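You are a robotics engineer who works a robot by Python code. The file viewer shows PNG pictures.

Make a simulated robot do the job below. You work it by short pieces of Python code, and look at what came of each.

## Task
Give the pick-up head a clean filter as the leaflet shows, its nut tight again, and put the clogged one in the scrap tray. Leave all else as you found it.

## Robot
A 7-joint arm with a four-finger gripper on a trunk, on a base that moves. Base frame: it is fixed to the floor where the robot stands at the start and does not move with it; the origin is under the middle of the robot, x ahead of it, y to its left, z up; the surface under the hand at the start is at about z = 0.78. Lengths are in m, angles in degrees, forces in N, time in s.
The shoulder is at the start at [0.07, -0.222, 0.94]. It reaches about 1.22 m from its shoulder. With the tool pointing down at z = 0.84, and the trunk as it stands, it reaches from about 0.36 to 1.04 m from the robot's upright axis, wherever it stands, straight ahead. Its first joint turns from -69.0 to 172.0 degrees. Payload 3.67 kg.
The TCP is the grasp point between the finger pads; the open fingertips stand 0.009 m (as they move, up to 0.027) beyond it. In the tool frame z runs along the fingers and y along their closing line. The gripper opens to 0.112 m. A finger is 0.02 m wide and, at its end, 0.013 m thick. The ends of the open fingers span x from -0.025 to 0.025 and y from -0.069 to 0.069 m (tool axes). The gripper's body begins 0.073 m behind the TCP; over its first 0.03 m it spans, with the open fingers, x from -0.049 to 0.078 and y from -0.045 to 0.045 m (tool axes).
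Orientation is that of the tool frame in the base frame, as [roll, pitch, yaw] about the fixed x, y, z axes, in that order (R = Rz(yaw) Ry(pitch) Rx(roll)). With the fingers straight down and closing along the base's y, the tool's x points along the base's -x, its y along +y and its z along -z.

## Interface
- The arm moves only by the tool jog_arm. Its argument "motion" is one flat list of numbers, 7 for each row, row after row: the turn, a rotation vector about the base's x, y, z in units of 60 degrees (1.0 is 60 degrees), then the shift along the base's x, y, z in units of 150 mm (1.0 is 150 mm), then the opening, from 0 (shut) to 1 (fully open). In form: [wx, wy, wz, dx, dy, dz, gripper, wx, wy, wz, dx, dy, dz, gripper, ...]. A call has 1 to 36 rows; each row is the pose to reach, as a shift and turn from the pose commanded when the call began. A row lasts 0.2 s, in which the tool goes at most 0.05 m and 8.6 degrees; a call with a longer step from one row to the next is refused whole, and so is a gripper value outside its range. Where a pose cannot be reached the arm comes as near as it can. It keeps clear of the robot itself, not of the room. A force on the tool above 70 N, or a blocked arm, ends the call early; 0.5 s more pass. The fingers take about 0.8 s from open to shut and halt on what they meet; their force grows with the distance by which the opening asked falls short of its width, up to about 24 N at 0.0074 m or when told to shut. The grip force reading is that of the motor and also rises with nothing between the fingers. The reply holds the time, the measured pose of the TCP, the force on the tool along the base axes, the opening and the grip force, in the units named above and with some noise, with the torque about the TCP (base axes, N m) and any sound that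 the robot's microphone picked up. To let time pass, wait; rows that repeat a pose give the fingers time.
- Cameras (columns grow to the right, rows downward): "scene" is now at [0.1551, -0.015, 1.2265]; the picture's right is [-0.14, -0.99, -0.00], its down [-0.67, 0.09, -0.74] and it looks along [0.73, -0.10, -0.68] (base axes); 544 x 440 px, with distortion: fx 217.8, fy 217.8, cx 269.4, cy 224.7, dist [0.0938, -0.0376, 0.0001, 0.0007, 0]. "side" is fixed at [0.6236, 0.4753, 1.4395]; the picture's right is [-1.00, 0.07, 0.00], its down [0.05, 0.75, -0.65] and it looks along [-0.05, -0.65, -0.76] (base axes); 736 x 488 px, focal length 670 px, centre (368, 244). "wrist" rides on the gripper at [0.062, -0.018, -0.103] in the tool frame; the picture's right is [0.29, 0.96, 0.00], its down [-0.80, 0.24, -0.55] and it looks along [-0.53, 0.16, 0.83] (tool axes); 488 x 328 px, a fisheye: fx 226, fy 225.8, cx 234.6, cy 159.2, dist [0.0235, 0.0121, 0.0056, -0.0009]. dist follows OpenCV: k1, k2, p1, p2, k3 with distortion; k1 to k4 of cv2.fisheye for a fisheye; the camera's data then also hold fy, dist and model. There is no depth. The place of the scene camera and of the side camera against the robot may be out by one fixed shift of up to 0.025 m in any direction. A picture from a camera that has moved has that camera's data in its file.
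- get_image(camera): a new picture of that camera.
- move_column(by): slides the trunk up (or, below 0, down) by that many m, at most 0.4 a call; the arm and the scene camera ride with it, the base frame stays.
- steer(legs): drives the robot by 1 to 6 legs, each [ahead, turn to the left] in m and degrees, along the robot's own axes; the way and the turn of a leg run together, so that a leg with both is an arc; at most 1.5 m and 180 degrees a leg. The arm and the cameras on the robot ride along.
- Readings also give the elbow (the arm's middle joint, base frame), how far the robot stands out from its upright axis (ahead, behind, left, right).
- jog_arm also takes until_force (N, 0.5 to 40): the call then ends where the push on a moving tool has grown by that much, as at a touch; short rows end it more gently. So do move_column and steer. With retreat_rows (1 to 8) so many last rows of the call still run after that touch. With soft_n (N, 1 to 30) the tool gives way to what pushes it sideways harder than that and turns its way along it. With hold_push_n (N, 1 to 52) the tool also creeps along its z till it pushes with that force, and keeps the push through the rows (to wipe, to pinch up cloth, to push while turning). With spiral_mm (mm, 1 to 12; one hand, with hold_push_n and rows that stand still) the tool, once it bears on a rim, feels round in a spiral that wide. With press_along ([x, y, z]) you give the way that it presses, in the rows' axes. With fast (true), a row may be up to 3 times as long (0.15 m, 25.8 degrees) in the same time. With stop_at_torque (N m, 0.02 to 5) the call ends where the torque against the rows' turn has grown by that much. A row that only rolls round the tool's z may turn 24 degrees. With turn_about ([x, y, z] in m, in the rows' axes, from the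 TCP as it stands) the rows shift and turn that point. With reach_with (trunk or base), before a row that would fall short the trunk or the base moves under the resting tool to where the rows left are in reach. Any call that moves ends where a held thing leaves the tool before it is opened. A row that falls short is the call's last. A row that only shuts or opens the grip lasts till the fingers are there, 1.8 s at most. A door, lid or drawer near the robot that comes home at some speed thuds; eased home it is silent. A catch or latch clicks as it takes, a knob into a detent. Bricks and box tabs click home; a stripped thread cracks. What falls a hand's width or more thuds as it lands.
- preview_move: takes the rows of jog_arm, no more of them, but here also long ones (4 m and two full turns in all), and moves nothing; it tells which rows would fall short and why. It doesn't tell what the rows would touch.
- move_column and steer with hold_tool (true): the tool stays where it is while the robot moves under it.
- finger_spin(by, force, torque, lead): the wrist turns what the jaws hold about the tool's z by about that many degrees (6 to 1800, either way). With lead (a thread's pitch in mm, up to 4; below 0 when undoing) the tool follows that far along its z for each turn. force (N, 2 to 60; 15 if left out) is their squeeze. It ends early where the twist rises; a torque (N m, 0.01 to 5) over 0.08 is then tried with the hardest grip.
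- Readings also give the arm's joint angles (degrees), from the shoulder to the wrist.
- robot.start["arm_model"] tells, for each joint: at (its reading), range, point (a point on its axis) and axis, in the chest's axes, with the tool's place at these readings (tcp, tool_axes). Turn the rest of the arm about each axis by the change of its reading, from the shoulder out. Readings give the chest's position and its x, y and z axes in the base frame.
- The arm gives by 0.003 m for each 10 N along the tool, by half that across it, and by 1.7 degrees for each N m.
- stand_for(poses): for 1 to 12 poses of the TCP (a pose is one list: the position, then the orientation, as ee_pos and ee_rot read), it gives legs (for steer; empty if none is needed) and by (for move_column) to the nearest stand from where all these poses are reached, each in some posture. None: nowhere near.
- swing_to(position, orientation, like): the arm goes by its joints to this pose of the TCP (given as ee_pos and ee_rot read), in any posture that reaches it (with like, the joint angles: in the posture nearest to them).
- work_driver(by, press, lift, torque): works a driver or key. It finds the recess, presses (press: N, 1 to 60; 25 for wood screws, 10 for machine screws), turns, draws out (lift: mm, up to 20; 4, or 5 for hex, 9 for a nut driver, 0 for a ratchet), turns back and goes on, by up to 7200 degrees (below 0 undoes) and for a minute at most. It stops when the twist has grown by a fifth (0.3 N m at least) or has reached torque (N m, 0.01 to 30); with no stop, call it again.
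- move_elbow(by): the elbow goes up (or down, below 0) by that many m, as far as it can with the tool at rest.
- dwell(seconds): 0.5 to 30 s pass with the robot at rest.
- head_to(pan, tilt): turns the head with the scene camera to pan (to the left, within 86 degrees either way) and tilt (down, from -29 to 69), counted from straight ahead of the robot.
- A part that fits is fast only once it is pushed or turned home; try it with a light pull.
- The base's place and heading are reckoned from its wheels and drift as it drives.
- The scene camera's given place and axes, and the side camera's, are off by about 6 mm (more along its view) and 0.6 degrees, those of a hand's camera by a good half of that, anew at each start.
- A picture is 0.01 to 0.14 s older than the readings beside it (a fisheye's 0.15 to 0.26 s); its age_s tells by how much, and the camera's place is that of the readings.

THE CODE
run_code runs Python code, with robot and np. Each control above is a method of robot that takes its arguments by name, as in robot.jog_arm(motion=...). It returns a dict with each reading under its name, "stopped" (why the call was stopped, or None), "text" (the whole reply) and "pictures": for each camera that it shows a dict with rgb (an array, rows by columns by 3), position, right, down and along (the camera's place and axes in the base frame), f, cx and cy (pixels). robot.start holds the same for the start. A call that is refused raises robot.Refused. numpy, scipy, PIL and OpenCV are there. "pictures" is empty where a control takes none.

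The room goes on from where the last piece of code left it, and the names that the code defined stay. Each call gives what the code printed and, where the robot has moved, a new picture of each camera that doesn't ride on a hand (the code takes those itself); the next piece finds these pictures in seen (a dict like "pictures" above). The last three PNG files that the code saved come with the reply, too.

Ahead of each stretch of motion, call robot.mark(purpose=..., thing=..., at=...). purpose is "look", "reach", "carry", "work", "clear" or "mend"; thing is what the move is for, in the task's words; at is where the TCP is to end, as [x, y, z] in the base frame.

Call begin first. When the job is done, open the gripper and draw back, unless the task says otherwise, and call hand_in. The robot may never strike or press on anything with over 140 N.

Request:
begin()

```text
The code runs in /workdir/runs/start0.
time_s: 0.0
ee_pos: [0.5163, 0.1493, 1.0293]
ee_rot: [-180.0, 0.0, -180.0]
ft_force: [0.2, -0.9, -0.3]
moment: [-0.02, -0.03, -0.03]
opening: 0.1121
gripper_force: 0.1
joint angles: [168.7, -4.3, 42.0, 106.4, -5.0, -62.4, 44.3]
elbow: [0.1966, -0.1576, 1.4416]
trunk travel left (down, up): [-0.388, 0.452]
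robot x, y, heading: [-0.0041, 0.0025, 0.0]
stands out: [0.584, 0.28, 0.3, 0.3]
chest position: [0.0001, 0.0001, 0.9395]
chest axes: [[1.0, 0.0, -0.0001], [0.0, 1.0, 0.0001], [0.0001, -0.0001, 1.0]]
head pan, tilt: [-8.1, 42.5]
at 0 s; pictures: scene, side
```

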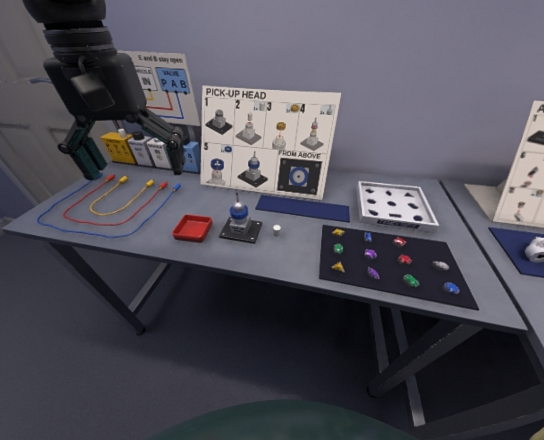

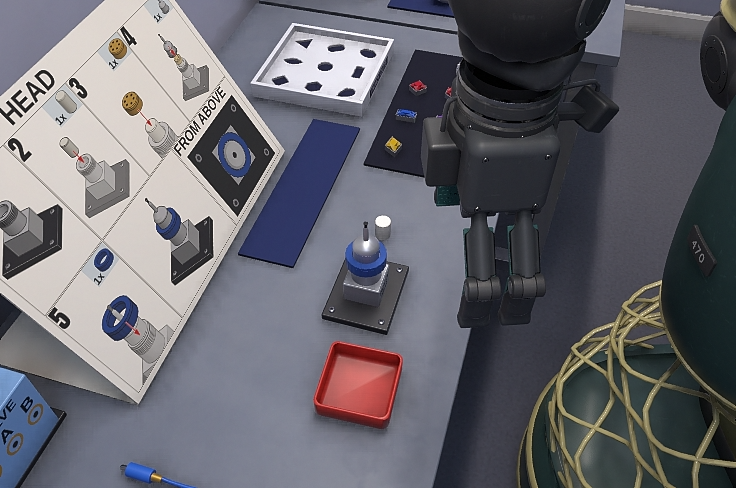

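```python
from PIL import Image
import cv2
print(robot.start.keys())
print(robot.start['text'])
print(robot.start['arm_model'])
P={}
for c in ['scene','side','wrist']:
    r=robot.get_image(camera=c)
    p=r['pictures'][c]; P[c]=p
    print(c,{k:v for k,v in p.items() if k!='rgb'})
def crop(p,box,s,name):
    im=Image.fromarray(p['rgb'] if isinstance(p,dict) else p).crop(box)
    im=im.resize((int(im.width*s),int(im.height*s)),Image.LANCZOS); im.save(name)
crop(P['scene'],(190,75,350,255),6,'a.png')
crop(P['side'],(0,0,300,420),3,'b.png')
crop(P['wrist'],(0,0,488,328),2,'c.png')
```

```text
dict_keys(['stopped', 'text', 'time_s', 'ee_pos', 'ee_rot', 'ft_force', 'moment', 'opening', 'gripper_force', 'joint angles', 'elbow', 'trunk travel left (down, up)', 'robot x, y, heading', 'stands out', 'chest position', 'chest axes', 'head pan, tilt', 'pictures', 'arm_model'])
time_s: 0.0
ee_pos: [0.5163, 0.1493, 1.0293]
ee_rot: [-180.0, 0.0, -180.0]
ft_force: [0.2, -0.9, -0.3]
moment: [-0.02, -0.03, -0.03]
opening: 0.1121
gripper_force: 0.1
joint angles: [168.7, -4.3, 42.0, 106.4, -5.0, -62.4, 44.3]
elbow: [0.1966, -0.1576, 1.4416]
trunk travel left (down, up): [-0.388, 0.452]
robot x, y, heading: [-0.0041, 0.0025, 0.0]
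stands out: [0.584, 0.28, 0.3, 0.3]
chest position: [0.0001, 0.0001, 0.9395]
chest axes: [[1.0, 0.0, -0.0001], [0.0, 1.0, 0.0001], [0.0001, -0.0001, 1.0]]
head pan, tilt: [-8.1, 42.5]
{'at': [168.66, -4.31, 42.03, 106.41, -4.98, -62.35, 44.3], 'range': [[-66.0, 170.0], [-23.0, 147.0], [-147.0, 147.0], [2.0, 144.0], [-164.0, 164.0], [-115.0, 115.0], [-172.0, 172.0]], 'point': [[0.0699, -0.1361, 0.0001], [0.0699, -0.2214, 0.0001], [0.1005, -0.2096, 0.1526], [0.1981, -0.1578, 0.5014], [0.3097, -0.0532, 0.4624], [0.5166, 0.1489, 0.311], [0.5166, 0.1489, 0.256]], 'axis': [[0.0, -1.0, 0.0001], [0.9805, 0.0, -0.1966], [0.196, 0.0753, 0.9777], [-0.6674, 0.7407, 0.0767], [0.6337, 0.6191, -0.4638], [0.6989, -0.7153, 0.0002], [0.0003, 0.0001, -1.0]], 'slides': [False, False, False, False, False, False, False], 'tcp': [0.5166, 0.1489, 0.0895], 'tool_axes': [[-1.0, -0.0005, -0.0003], [-0.0005, 1.0, 0.0001], [0.0003, 0.0001, -1.0]]}
scene {'position': array([ 0.1551, -0.015 ,  1.2265]), 'right': array([-1.401e-01, -9.901e-01, -1.000e-04]), 'down': array([-0.6688,  0.0947, -0.7374]), 'along': array([ 0.7301, -0.1032, -0.6755]), 'f': 217.8, 'cx': 269.4, 'cy': 224.7, 'fy': 217.8, 'dist': array([ 0.0938, -0.0376,  0.0001,  0.0007,  0.    ]), 'model': 'radial', 'age_s': 0.03}
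side {'position': array([0.6236, 0.4753, 1.4395]), 'right': array([-0.9976,  0.0699,  0.    ]), 'down': array([ 0.0528,  0.7544, -0.6543]), 'along': array([-0.0457, -0.6527, -0.7562]), 'f': 670.4, 'cx': 368.0, 'cy': 244.0, 'age_s': 0.052}
wrist {'position': array([0.4564, 0.1289, 1.132 ]), 'right': array([-2.893e-01,  9.572e-01,  7.000e-04]), 'down': array([0.7972, 0.2406, 0.5536]), 'along': array([ 0.5298,  0.1607, -0.8327]), 'f': 226.0, 'cx': 234.6, 'cy': 159.2, 'fy': 225.8, 'dist': array([ 0.0235,  0.0121,  0.0056, -0.0009]), 'model': 'fisheye', 'age_s': 0.208}
at 0 s; pictures: a.png, b.png, c.png
```

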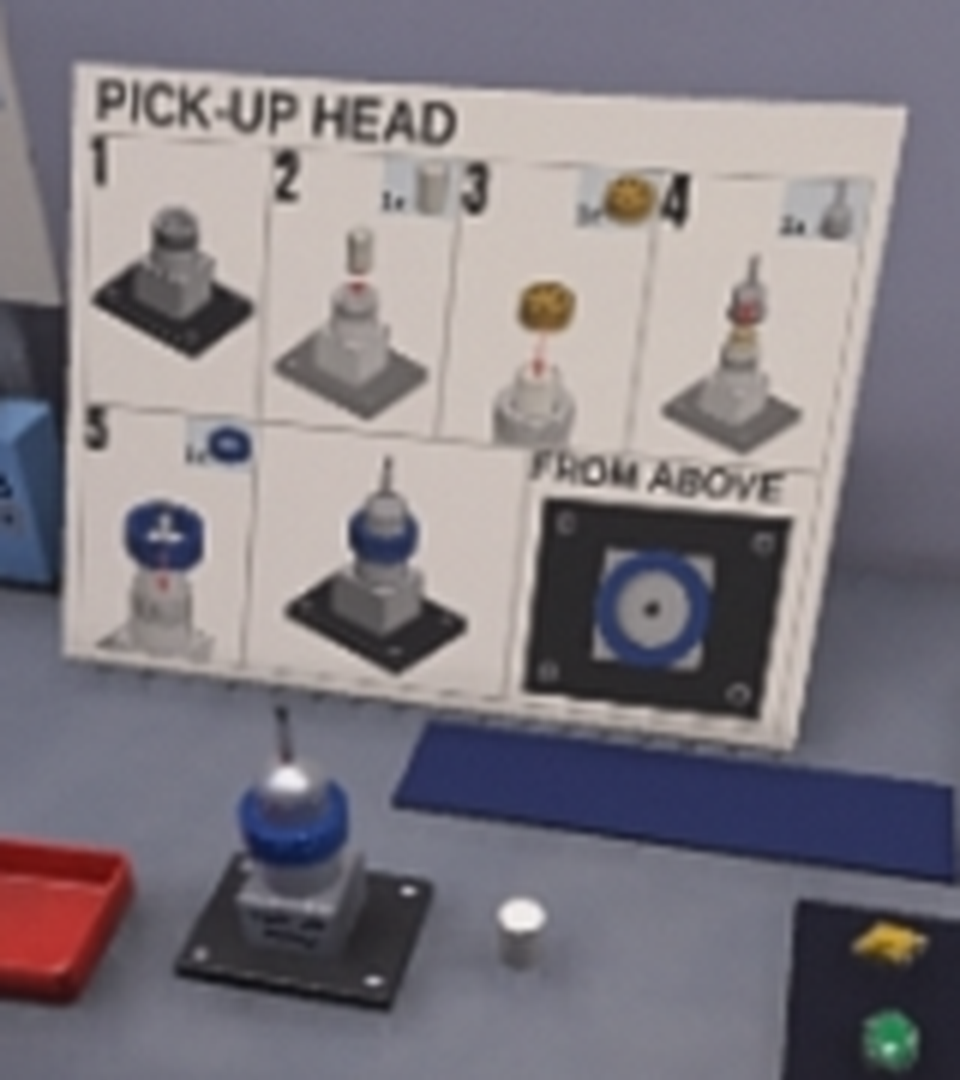

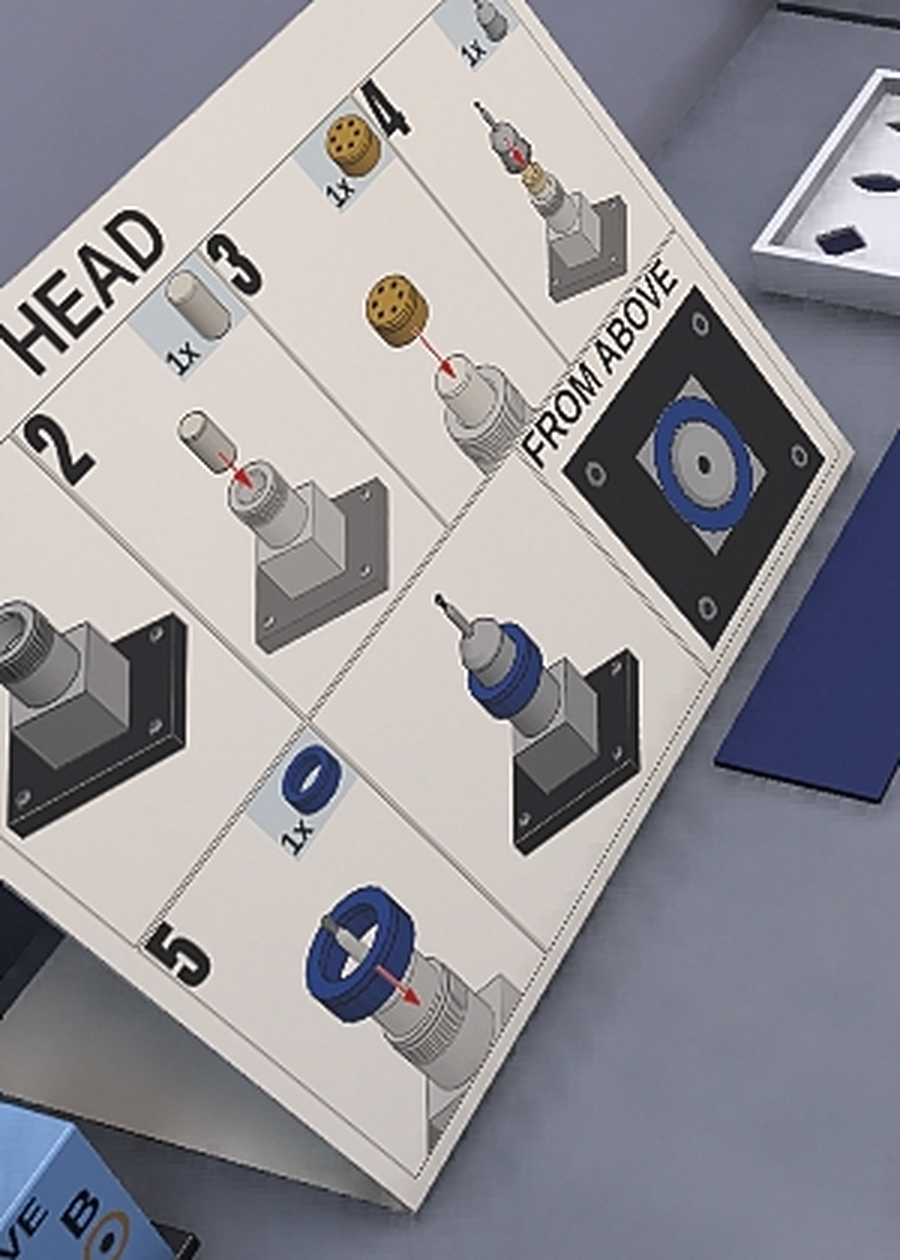

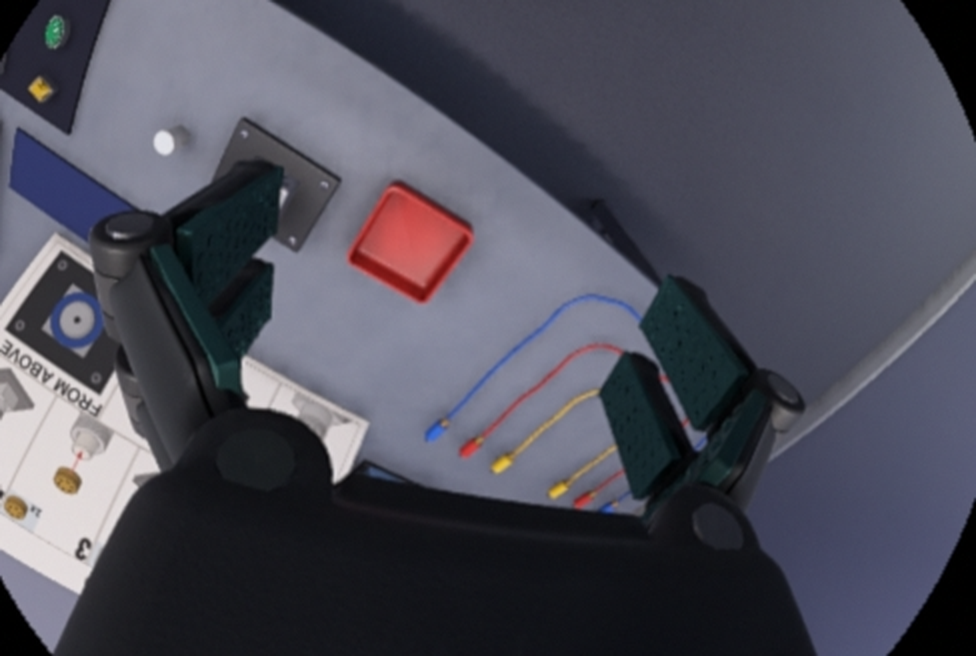

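```python
def avg(c,n=8):
    ims=[]
    for i in range(n):
        p=robot.get_image(camera=c)['pictures'][c]; ims.append(p['rgb'].astype(float))
    q=dict(p); q['rgb']=np.clip(np.mean(ims,0),0,255).astype(np.uint8); return q
S0=avg('side',12); C0=avg('scene',12); W0=avg('wrist',8)
crop(S0,(310,200,430,345),8,'a.png')
crop(C0,(210,185,295,250),12,'b.png')
def ray(p,u,v):
    m=p.get('model')
    K=np.array([[p['f'],0,p['cx']],[0,p.get('fy',p['f']),p['cy']],[0,0,1]])
    pt=np.array([[[u,v]]],float)
    if m=='fisheye': n=cv2.fisheye.undistortPoints(pt,K,np.array(p['dist']))[0,0]
    elif m=='radial': n=cv2.undistortPoints(pt,K,np.array(p['dist']))[0,0]
    else: n=[(u-p['cx'])/p['f'],(v-p['cy'])/p['f']]
    d=n[0]*p['right']+n[1]*p['down']+p['along']
    return np.array(p['position']),d/np.linalg.norm(d)
def proj(p,X):
    X=np.atleast_2d(np.array(X,float))-p['position']
    Y=np.stack([X@p['right'],X@p['down'],X@p['along']],1)
    m=p.get('model')
    K=np.array([[p['f'],0,p['cx']],[0,p.get('fy',p['f']),p['cy']],[0,0,1]])
    if m=='fisheye': o=cv2.fisheye.projectPoints(Y[None],np.zeros(3),np.zeros(3),K,np.array(p['dist']))[0]
    else: o=cv2.projectPoints(Y,np.zeros(3),np.zeros(3),K,np.array(p['dist']) if m else np.zeros(5))[0]
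    return o.reshape(-1,2)
def onz(p,u,v,z):
    o,d=ray(p,u,v); return o+d*(z-o[2])/d[2]
def tri(*obs):
    A=np.zeros((3,3));b=np.zeros(3);R=[]
    for p,u,v in obs:
        o,d=ray(p,u,v);M=np.eye(3)-np.outer(d,d);A+=M;b+=M@o;R.append((o,M))
    X=np.linalg.solve(A,b); return X,[np.linalg.norm(M@(X-o)) for o,M in R]
np.set_printoptions(precision=4,suppress=True)
# rectify leaflet
src=np.float32([[141/3,945/3],[415/3,1180/3],[838/3,446/3],[677/3,230/3]])
dst=np.float32([[50,500],[50,900],[1250,900],[1250,500]])
H=cv2.getPerspectiveTransform(src,dst)
Image.fromarray(cv2.warpPerspective(S0['rgb'],H,(1300,950),flags=cv2.INTER_CUBIC)).save('c.png')
```

```text
at 0 s; pictures: a.png, b.png, c.png
```

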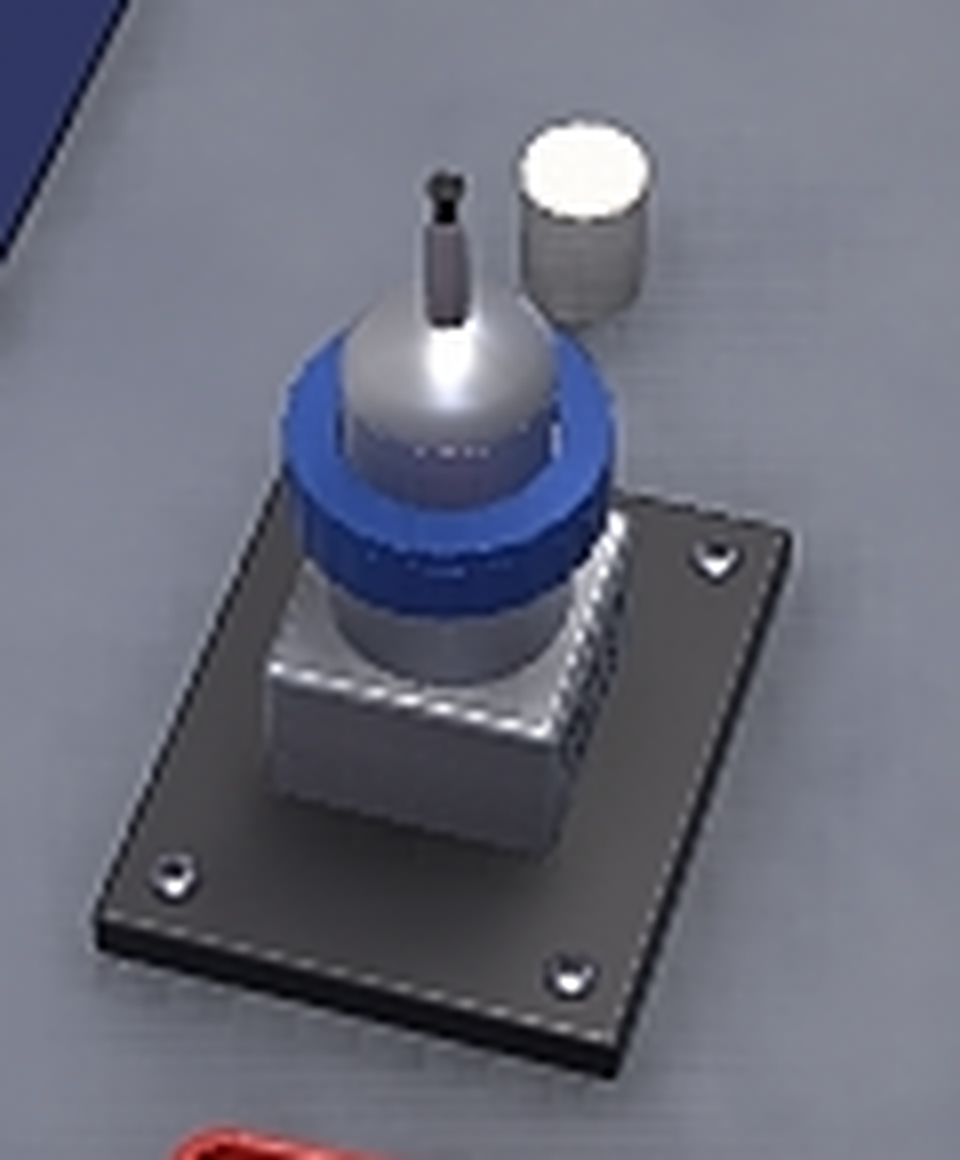

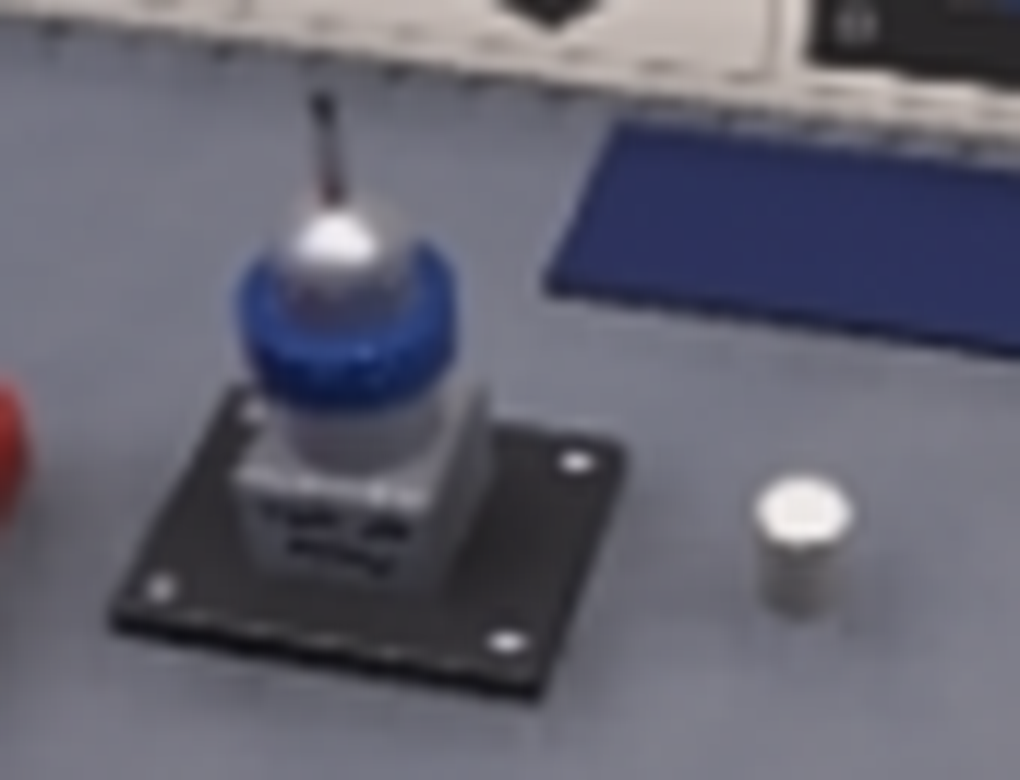

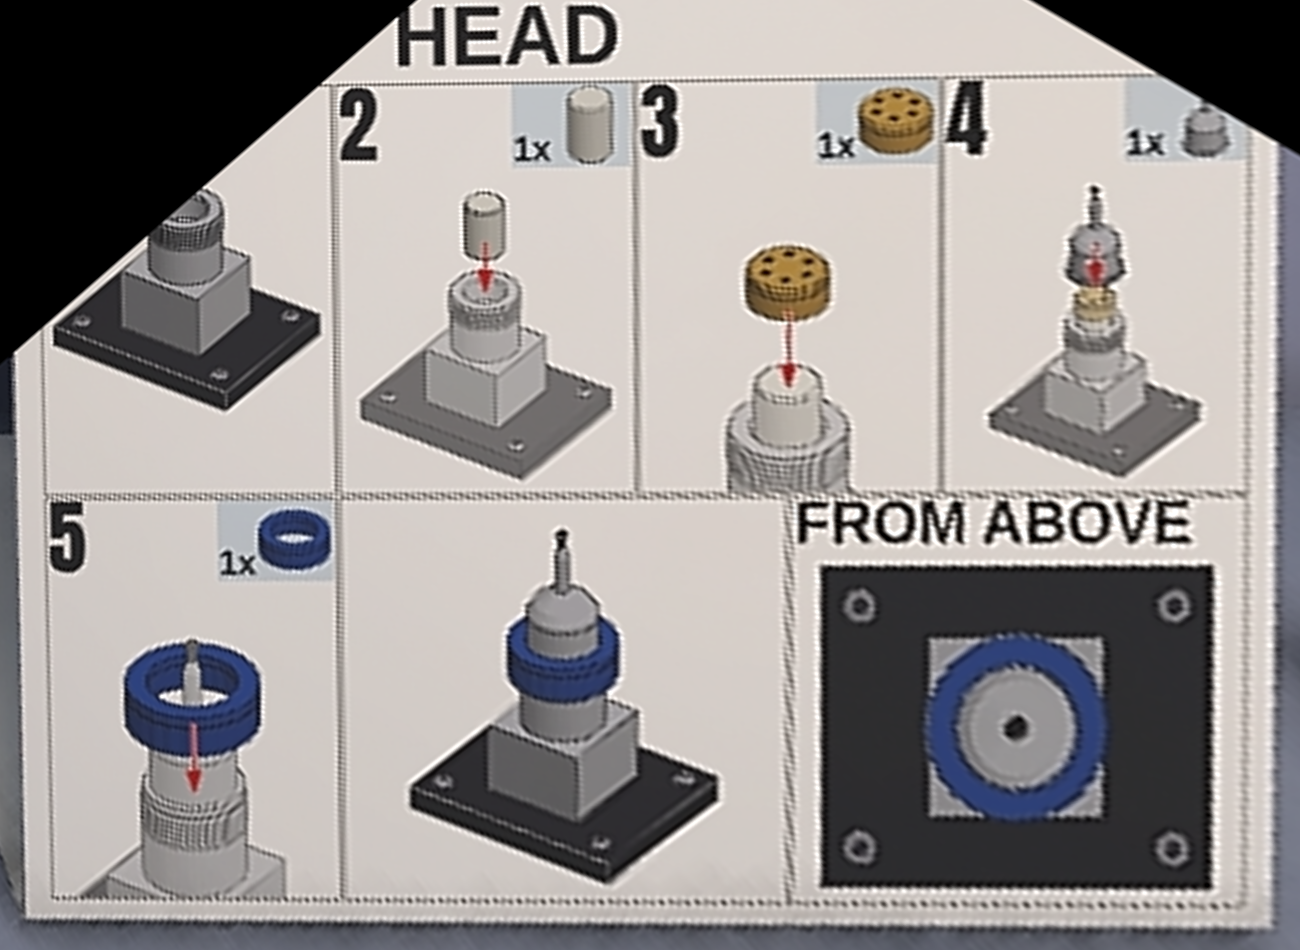

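```python
crop(W0,(0,30,250,170),5,'a.png')
crop(S0,(230,105,430,440),4,'b.png')
crop(C0,(165,185,360,250),6,'c.png')
s=lambda X,Y:(S0,310+X/8,200+Y/8)
c=lambda X,Y:(C0,210+X/12-.5,185+Y/12-.5)
for n,a,b in [('scr -x+y',s(570,972),c(160,586)),('scr -x-y',s(716,553),c(506,639)),('scr+x+y',s(173,874),c(253,410)),('tip',s(446,186),c(322,100)),('filter top',s(585,168),c(803,510)),('nut top',s(449,428),c(347,298)),('plate corner -x+y',s(618,1045),c(110,610)),('plate corner -x-y',s(790,530),c(543,680))]:
    print(n,*tri(a,b))
```

```text
scr -x+y [0.5801 0.051  0.8165] [np.float64(0.0018118418395232407), np.float64(0.001811841839523146)]
scr -x-y [ 0.5524 -0.023   0.8165] [np.float64(0.0023794368047669037), np.float64(0.0023794368047669167)]
scr+x+y [0.6351 0.0304 0.8176] [np.float64(0.002476311990950037), np.float64(0.002476311990950143)]
tip [0.5942 0.0039 0.9302] [np.float64(0.0027655105028350953), np.float64(0.0027655105028351035)]
filter top [ 0.5669 -0.0898  0.8315] [np.float64(0.003391938855774566), np.float64(0.003391938855774781)]
nut top [0.5939 0.0037 0.8809] [np.float64(0.0025349998811331226), np.float64(0.002534999881133147)]
plate corner -x+y [0.5747 0.0622 0.8154] [np.float64(0.00239989746511667), np.float64(0.002399897465116582)]
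plate corner -x-y [ 0.5408 -0.0294  0.814 ] [np.float64(0.003078879242692711), np.float64(0.0030788792426927982)]
at 0 s; pictures: a.png, b.png, c.png
```

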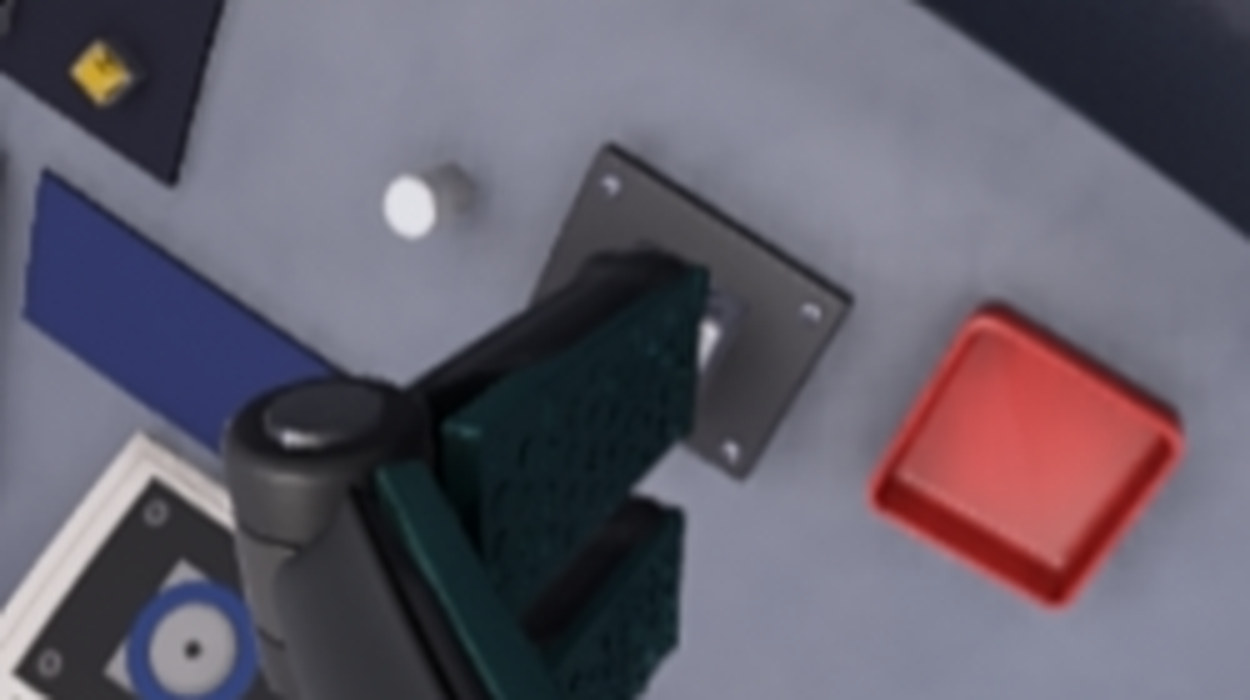

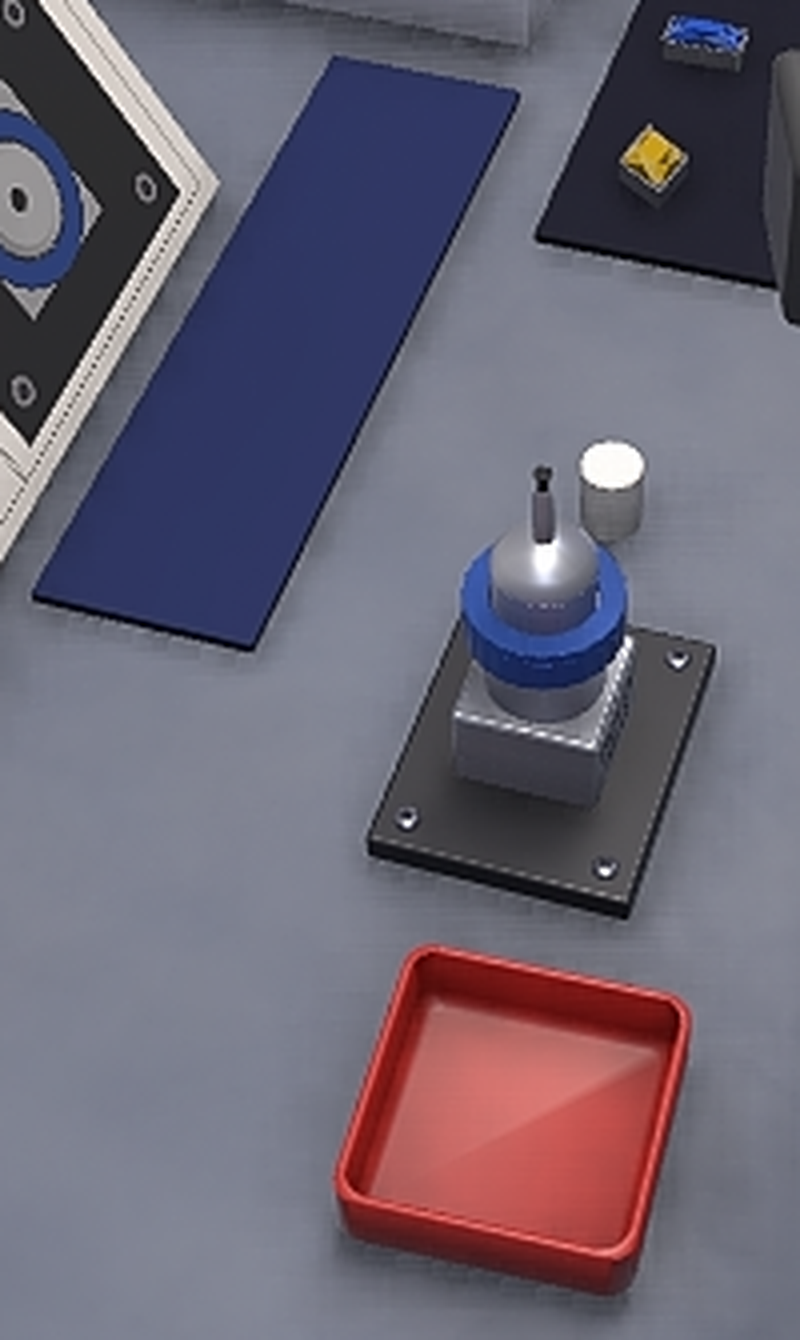

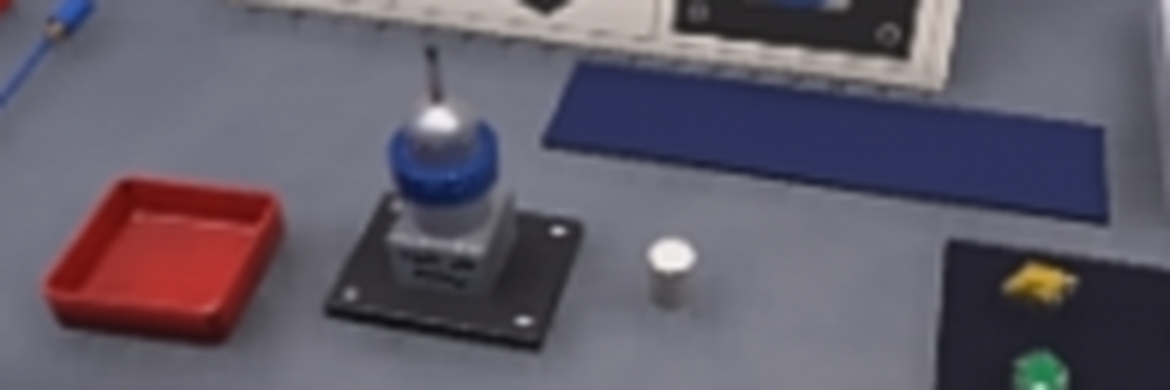

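```python
w=lambda X,Y:(W0,X/5-.5,30+Y/5-.5)
s2=lambda X,Y:(S0,230+X/4,105+Y/4)
c2=lambda X,Y:(C0,165+X/6-.5,185+Y/6-.5)
OBS={'s_mp':[s(570,972),c(160,586),w(810,313)],'s_mm':[s(716,553),c(506,639),w(610,184)],'s_pp':[s(173,874),c(253,410),w(732,451)],
'ftop':[s(585,168),c(803,510),w(410,206)],'c_mp':[s(618,1045),c(110,610),w(853,301)],'c_mm':[s(790,530),c(543,680),w(605,146)],'c_pp':[s(95,918),w(742,480)],
'mat_mp':[s2(254,643),c2(542,143)],'mat_mm':[s2(519,91),c2(1109,217),w(43,171)],'mat_pm':[s2(334,56),c2(1104,125),w(22,315)],'mat_pp':[s2(33,594),c2(578,61)],
'blk':[s2(535,235),c2(948,240),w(174,186)],'gem':[s2(654,157),c2(1040,279),w(100,74)],
'l1':[s2(146,187),c2(888,34),w(155,512)],'l2':[s2(22,391),c2(698,12)],
'tip':[s(446,186),c(322,100)],'nut':[s(449,428),c(347,298)]}
for k,o in OBS.items():
    if len(o)==3:
        X,_=tri(*o[:2]); oo,d=ray(*o[2])
        print(k,X,'wrist off',(np.eye(3)-np.outer(d,d))@(X-oo),'sw',tri(o[0],o[2])[0],'cw',tri(o[1],o[2])[0])
from scipy.optimize import least_squares
from scipy.spatial.transform import Rotation as Rot
def adj(p,dp,dr):
    q=dict(p);R=Rot.from_rotvec(dr).as_matrix()
    q['position']=p['position']+dp
    for k in('right','down','along'): q[k]=R@p[k]
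    return q
keys=list(OBS)
X0=np.array([tri(*OBS[k])[0] for k in keys])
def res(x):
    sh=x[:3]
    cams={id(S0):adj(S0,sh+x[3:6],x[6:9]),id(C0):adj(C0,sh+x[9:12],x[12:15]),id(W0):adj(W0,x[15:18],x[18:21])}
    r=list(sh/0.014)+list(x[3:6]/.004)+list(x[9:12]/.004)+list(x[6:9]/.007)+list(x[12:15]/.007)+list(x[15:18]/.002)+list(x[18:21]/.004)
    X=x[21:].reshape(-1,3)
    for k,Xk in zip(keys,X):
        for p,u,v in OBS[k]: r+=list((proj(cams[id(p)],Xk)[0]-[u,v])/0.4)
    return np.array(r)
sol=least_squares(res,np.r_[np.zeros(21),X0.ravel()])
print(sol.cost,sol.x[:21].reshape(-1,3))
for k,X in zip(keys,sol.x[21:].reshape(-1,3)): print(k,X)
```

```text
s_mp [0.5801 0.051  0.8165] wrist off [ 0.0048 -0.0008  0.002 ] sw [0.5779 0.0498 0.8102] cw [0.5744 0.0511 0.8215]
s_mm [ 0.5524 -0.023   0.8165] wrist off [ 0.003  -0.0052  0.0033] sw [ 0.5501 -0.0186  0.8158] cw [ 0.5515 -0.0212  0.8153]
s_pp [0.6351 0.0304 0.8176] wrist off [ 0.0075 -0.0022  0.0047] sw [0.6326 0.0288 0.8078] cw [0.6254 0.0315 0.8239]
ftop [ 0.5669 -0.0898  0.8315] wrist off [ 0.0028 -0.008   0.0065] sw [ 0.5643 -0.0823  0.8302] cw [ 0.5681 -0.0882  0.8265]
c_mp [0.5747 0.0622 0.8154] wrist off [ 0.0057 -0.0016  0.0024] sw [0.5719 0.0618 0.8087] cw [0.5682 0.0623 0.8212]
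c_mm [ 0.5408 -0.0294  0.814 ] wrist off [ 0.002  -0.0071  0.0038] sw [ 0.5387 -0.0212  0.817 ] cw [ 0.5421 -0.0275  0.8105]
mat_mm [ 0.5833 -0.2999  0.8111] wrist off [ 0.0001 -0.0106  0.0132] sw [ 0.5821 -0.2902  0.8046] cw [ 0.5906 -0.3048  0.7975]
mat_pm [ 0.6506 -0.3254  0.8111] wrist off [ 0.0024 -0.0092  0.0137] sw [ 0.6497 -0.3242  0.7981] cw [ 0.656  -0.3293  0.8   ]
blk [ 0.5824 -0.2234  0.8081] wrist off [ 0.0011 -0.0103  0.0109] sw [ 0.5805 -0.2129  0.8048] cw [ 0.5877 -0.225   0.7971]
gem [ 0.5388 -0.2478  0.8207] wrist off [-0.0006 -0.01    0.0113] sw [ 0.5379 -0.2338  0.8198] cw [ 0.5452 -0.2513  0.8085]
l1 [ 0.7147 -0.2291  0.8343] wrist off [ 0.0054 -0.0078  0.0132] sw [ 0.7142 -0.2313  0.8191] cw [ 0.7158 -0.2291  0.8269]
8.879413004897692 [[ 0.0045  0.0005 -0.0224]
 [-0.0022  0.0016  0.0021]
 [-0.0064 -0.0023  0.0006]
 [ 0.0026 -0.0016 -0.0039]
 [ 0.003   0.0053 -0.0035]
 [-0.0001 -0.      0.0005]
 [ 0.0002  0.001  -0.001 ]]
s_mp [0.5827 0.0469 0.793 ]
s_mm [ 0.5546 -0.0266  0.7938]
s_pp [0.6379 0.0264 0.7935]
ftop [ 0.569  -0.0929  0.8089]
c_mp [0.5768 0.0589 0.7916]
c_mm [ 0.543  -0.0318  0.7917]
c_pp [0.6495 0.0306 0.79  ]
mat_mp [ 0.6822 -0.0461  0.7875]
mat_mm [ 0.5858 -0.3023  0.7884]
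mat_pm [ 0.6533 -0.3292  0.7876]
mat_pp [ 0.7508 -0.0718  0.7864]
blk [ 0.5848 -0.2259  0.7856]
gem [ 0.5411 -0.2498  0.7989]
l1 [ 0.718  -0.2337  0.8099]
l2 [ 0.7549 -0.1384  0.8089]
tip [0.5965 0.0001 0.9063]
nut [ 0.5963 -0.0001  0.8573]
at 0 s; pictures: none, as the robot has not moved
```

```python
x=sol.x; SA=(x[:3]+x[3:6],x[6:9]); CA=(x[:3]+x[9:12],x[12:15])
S1=adj(S0,*SA); C1=adj(C0,*CA)
from PIL import ImageDraw
def over(p,box,sc,circles,name,pts=()):
    im=Image.fromarray(p['rgb']).crop(box); im=im.resize((int(im.width*sc),int(im.height*sc)),Image.BICUBIC)
    d=ImageDraw.Draw(im); off=0.5 if p.get('model') else 0
    for (x,y,z,r) in circles:
        t=np.linspace(0,2*np.pi,49)
        uv=(proj(p,np.c_[x+r*np.cos(t),y+r*np.sin(t),np.full_like(t,z)])+off-box[:2])*sc
        for q in uv: d.ellipse([q[0]-1,q[1]-1,q[0]+1,q[1]+1],fill=(255,255,0))
    for X in pts:
        q=(proj(p,X)[0]+off-box[:2])*sc; d.ellipse([q[0]-3,q[1]-3,q[0]+3,q[1]+3],outline=(255,0,0))
    im.save(name)
ax,ay=0.5963,0.0
over(S1,(310,200,430,345),8,[(ax,ay,.8573,.023),(ax,ay,.8425,.023),(ax,ay,.820,.017),(ax,ay,.868,.0145),(ax,ay,.9063,.0025),(.569,-.0929,.8089,.010),(.569,-.0929,.784,.010)],'a.png')
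def rows_to(cur,targets,vmax=0.04):
    pass
print(robot.preview_move(motion=[0,0,0,(ax-.5163)/.15,(ay-.1493)/.15,(.95-1.0293)/.15,0.7, 0,0,0,(ax-.5163)/.15,(ay-.1493)/.15,(.86-1.0293)/.15,0.7, 0,0,0,(.64-.5163)/.15,(-.27-.1493)/.15,(.815-1.0293)/.15,0.7])['text'])
```

```text
every row is in reach
at 0 s; pictures: scene, side, a.png
```

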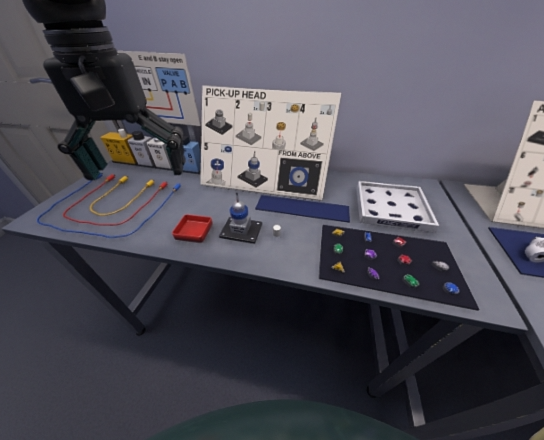

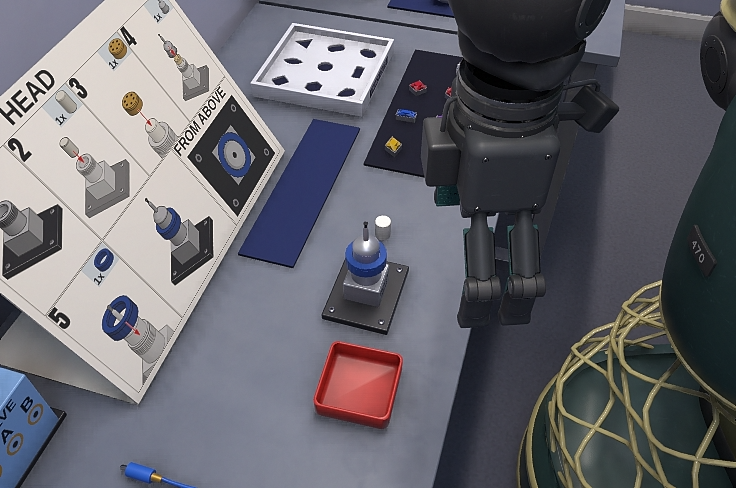

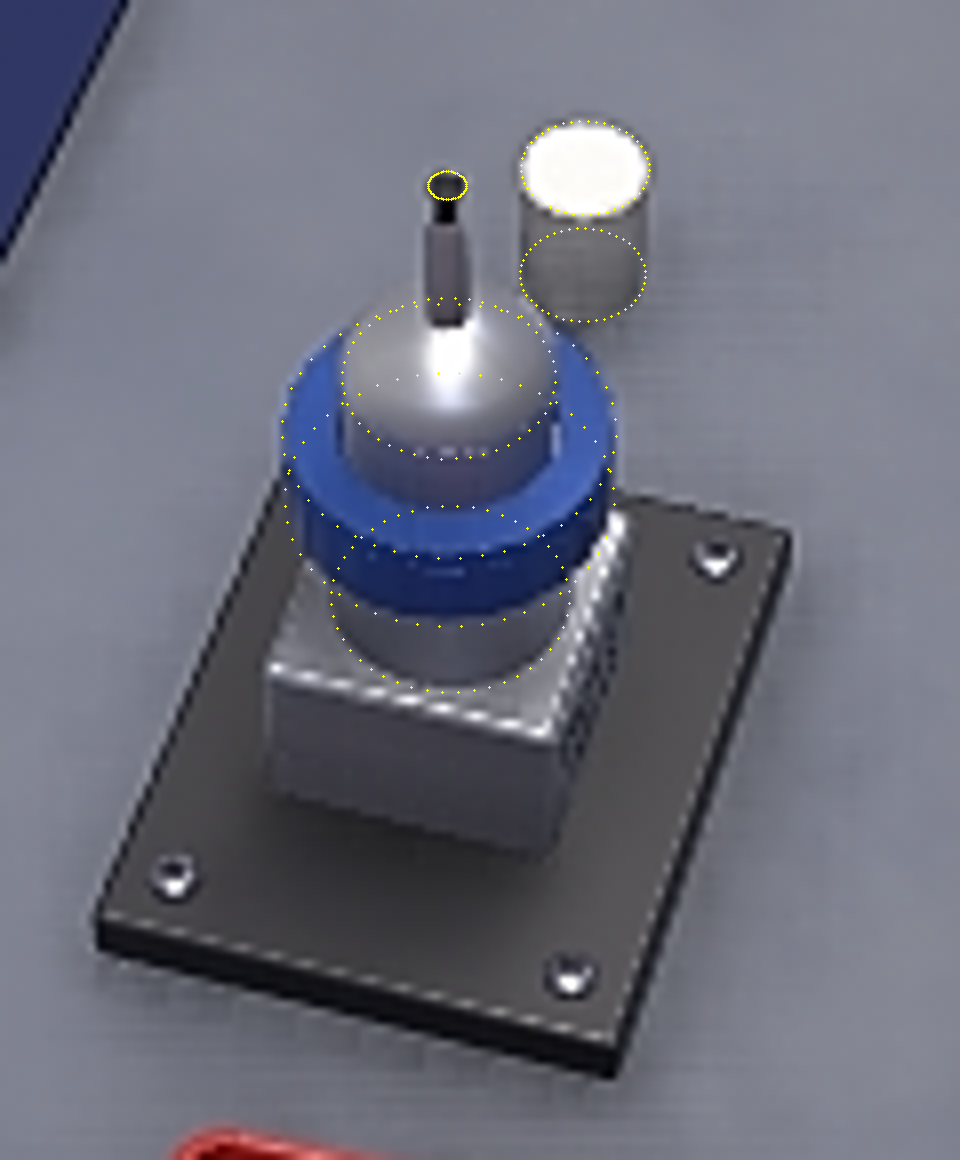

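```python
RD=Rot.from_euler('xyz',[180,0,180],degrees=True)
ST={'p':np.array([0.5163,0.1493,1.0293]),'R':RD,'g':0.112}
def show(r):
    print({k:r[k] for k in('stopped','time_s','ee_pos','ee_rot','ft_force','moment','opening','gripper_force','joint angles')})
    for l in r['text'].split('\n'):
        if not any(l.startswith(k) for k in('time_s','ee_','ft_force','moment','opening','gripper_force','joint angles','elbow','trunk','robot x','stands','chest','head pan')): print('  >',l)
def Ryaw(a): return Rot.from_euler('z',a,degrees=True)*RD
def path(pts,blend=0.03):
    pts=[np.array(p,float) for p in pts]; out=[pts[0]]
    for i in range(1,len(pts)-1):
        a,b,c=pts[i-1:i+2]; la=np.linalg.norm(b-a); lc=np.linalg.norm(c-b)
        bl=min(blend,la/2,lc/2); A=b+(a-b)*bl/la; Cc=b+(c-b)*bl/lc
        for t in np.linspace(0,1,10): out.append((1-t)**2*A+2*t*(1-t)*b+t*t*Cc)
    out.append(pts[-1]); return np.array(out)
def go(pts,g=None,R=None,step=0.03,blend=0.03,gspan=(0,1),rspan=(0,1),hold=0,quiet=False,**kw):
    pts=np.atleast_2d(np.array(pts,float)); Pp=path([ST['p']]+list(pts),blend)
    sl=np.r_[0,np.cumsum(np.linalg.norm(np.diff(Pp,axis=0),axis=1))]; L=sl[-1]
    g=ST['g'] if g is None else g; R=ST['R'] if R is None else R
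    rv=(R*ST['R'].inv()).as_rotvec(degrees=True)
    n=int(max(1,np.ceil(1.3*L/step),np.ceil(1.3*np.linalg.norm(rv)/8/(rspan[1]-rspan[0]))))
    rows=[]
    for i in range(1,n+1):
        t=i/n; u=0.4*t+0.6*(3*t*t-2*t**3)
        p=np.array([np.interp(u*L,sl,Pp[:,k]) for k in range(3)]) if L>1e-9 else ST['p']
        ug=np.clip((u-gspan[0])/(gspan[1]-gspan[0]),0,1); ur=np.clip((u-rspan[0])/(rspan[1]-rspan[0]),0,1)
        rows.append(list(rv*ur/60)+list((p-ST['p'])/.15)+[float(np.clip((ST['g']+(g-ST['g'])*ug)/.112,0,1))])
    rows+=[rows[-1]]*hold
    r=robot.jog_arm(motion=[float(v) for row in rows for v in row],**kw)
    ST.update(p=pts[-1].copy(),R=R,g=g)
    if r['stopped'] or 'hold_push_n' in kw or 'soft_n' in kw: ST['p']=np.array(r['ee_pos'])
    if not quiet: show(r)
    return r
def grip(g,hold=0): return go(ST['p'],g=g,hold=hold)
robot.mark(purpose='reach',thing='nut',at=[ax,ay,0.87])
r=go([[ax,ay,0.975],[ax,ay,0.935]],g=0.07,step=0.04)
W1=avg('wrist',6)
circ=[(ax,ay,.8573,.0225),(ax,ay,.8435,.0225),(ax,ay,.9063,.0025),(.569,-.0929,.8089,.010),(.569,-.0929,.784,.010)]
over(W1,(90,20,390,240),4,circ,'a.png',pts=sol.x[21:].reshape(-1,3)[:7])
crop(W1,(90,20,390,240),4,'b.png')
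```

```text
{'stopped': None, 'time_s': 1.9, 'ee_pos': [0.5949, -0.0006, 0.935], 'ee_rot': [-179.9, 0.1, -179.9], 'ft_force': [-0.4, 0.1, 0.0], 'moment': [0.03, 0.03, 0.0], 'opening': 0.0701, 'gripper_force': 0.2, 'joint angles': [156.3, 10.5, 36.7, 113.5, -27.1, -55.8, 47.7]}
  > joints allow a turn about the tool's z of: [100.0, -250.0]
at 2 s; pictures: scene, side, a.png, b.png
```

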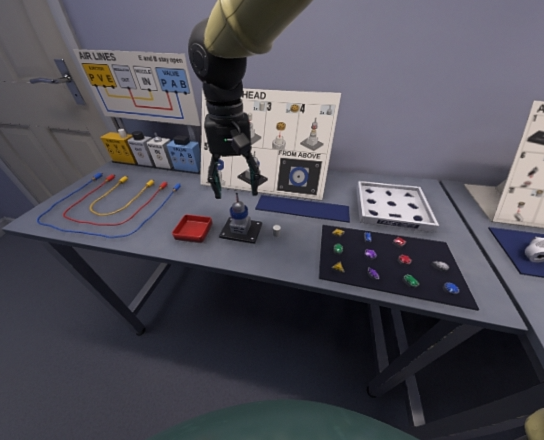

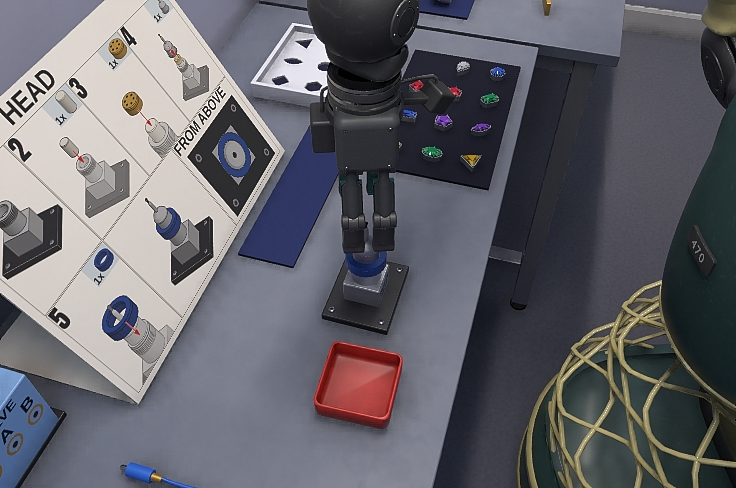

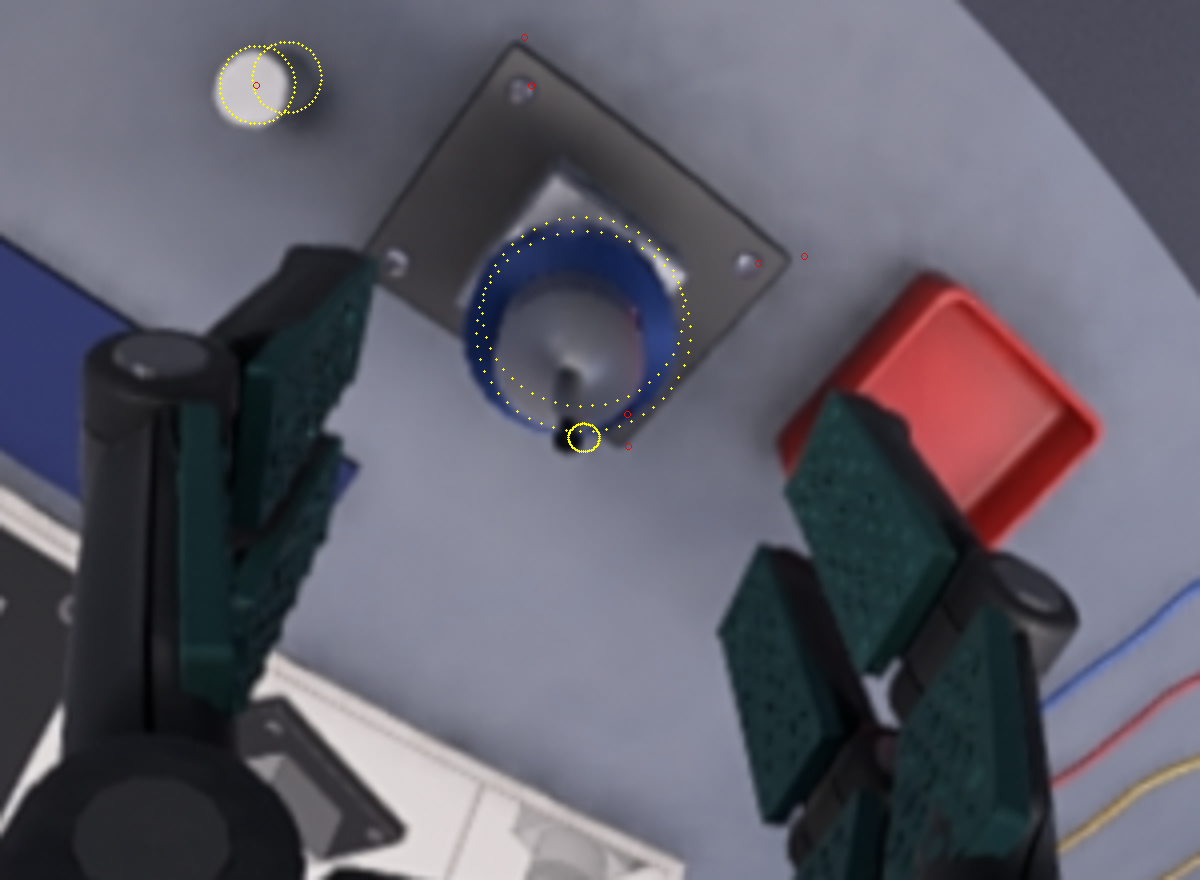

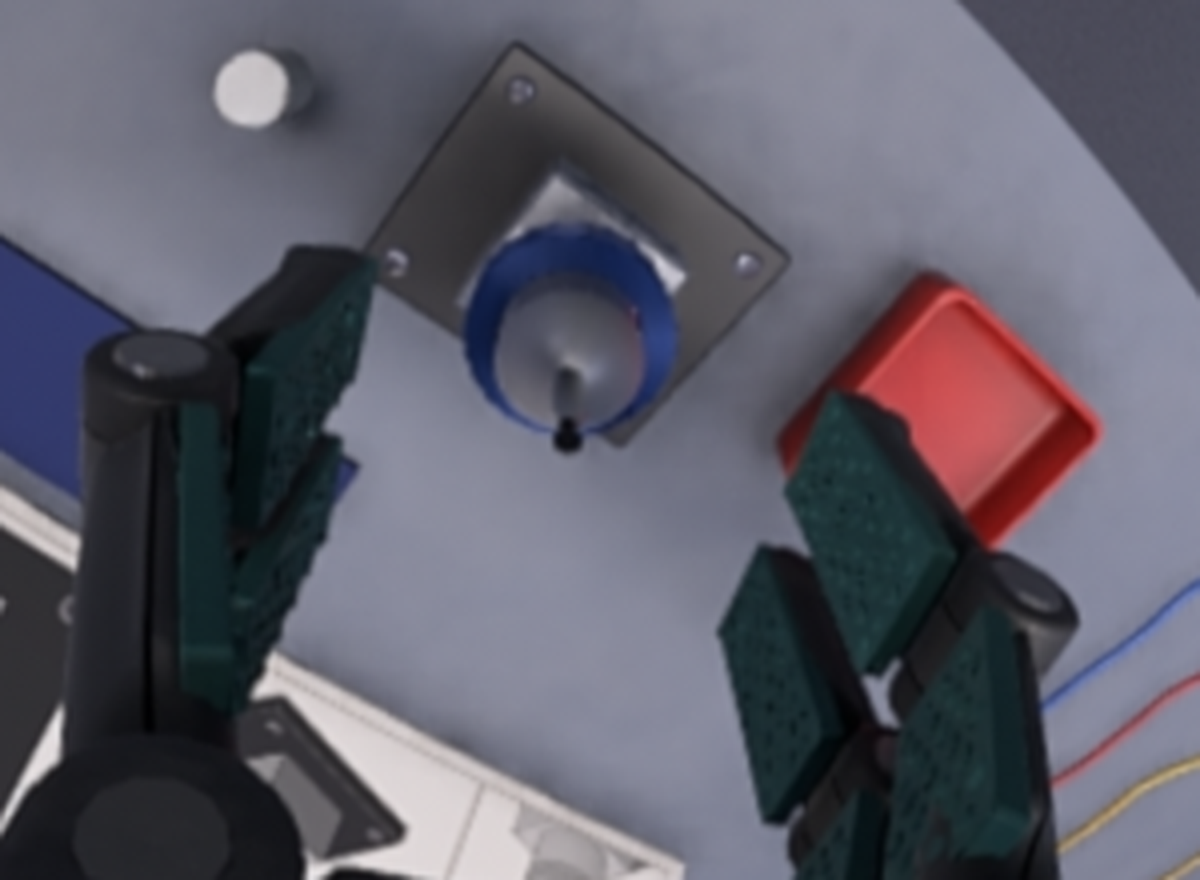

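```python
def avg(c,n=6):
    ims=[];ps=[];es=[];Rs=[];ax3=[]
    for i in range(n):
        r=robot.get_image(camera=c); p=r['pictures'][c]; ims.append(p['rgb'].astype(float)); ps.append(p['position']); ax3.append([p['right'],p['down'],p['along']])
        if 'ee_pos' in r: es.append(r['ee_pos']); Rs.append(r['ee_rot'])
    q=dict(p); q['rgb']=np.clip(np.mean(ims,0),0,255).astype(np.uint8); q['position']=np.mean(ps,0)
    q['right'],q['down'],q['along']=np.mean(ax3,0)
    if es: q['ee']=np.mean(es,0); q['eR']=Rot.from_euler('xyz',Rs,degrees=True).mean(); q['sd']=np.std(es,0)
    return q
print(robot.get_image(camera='wrist')['text'])
W1=avg('wrist'); S2=avg('side'); C2=avg('scene')
print({k:v for k,v in W1.items() if k!='rgb'})
print(C2['position'],C0['position'])
def gam(p,g=0.55):
    q=dict(p); q['rgb']=(255*(p['rgb']/255.)**g).astype(np.uint8); return q
crop(gam(W1),(140,70,340,200),6,'a.png')
crop(gam(S2),(320,160,420,280),8,'b.png')
crop(gam(C2),(195,140,285,230),10,'c.png')
```

```text
taken
{'position': array([ 0.5349, -0.0191,  1.0377]), 'right': array([-0.2897,  0.9571, -0.0008]), 'down': array([0.7958, 0.2413, 0.5555]), 'along': array([ 0.5318,  0.1603, -0.8315]), 'f': 226.0, 'cx': 234.6, 'cy': 159.2, 'fy': 225.8, 'dist': array([ 0.0235,  0.0121,  0.0056, -0.0009]), 'model': 'fisheye', 'age_s': 0.212}
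[ 0.1551 -0.0152  1.2267] [ 0.1551 -0.015   1.2265]
at 2 s; pictures: a.png, b.png, c.png
```

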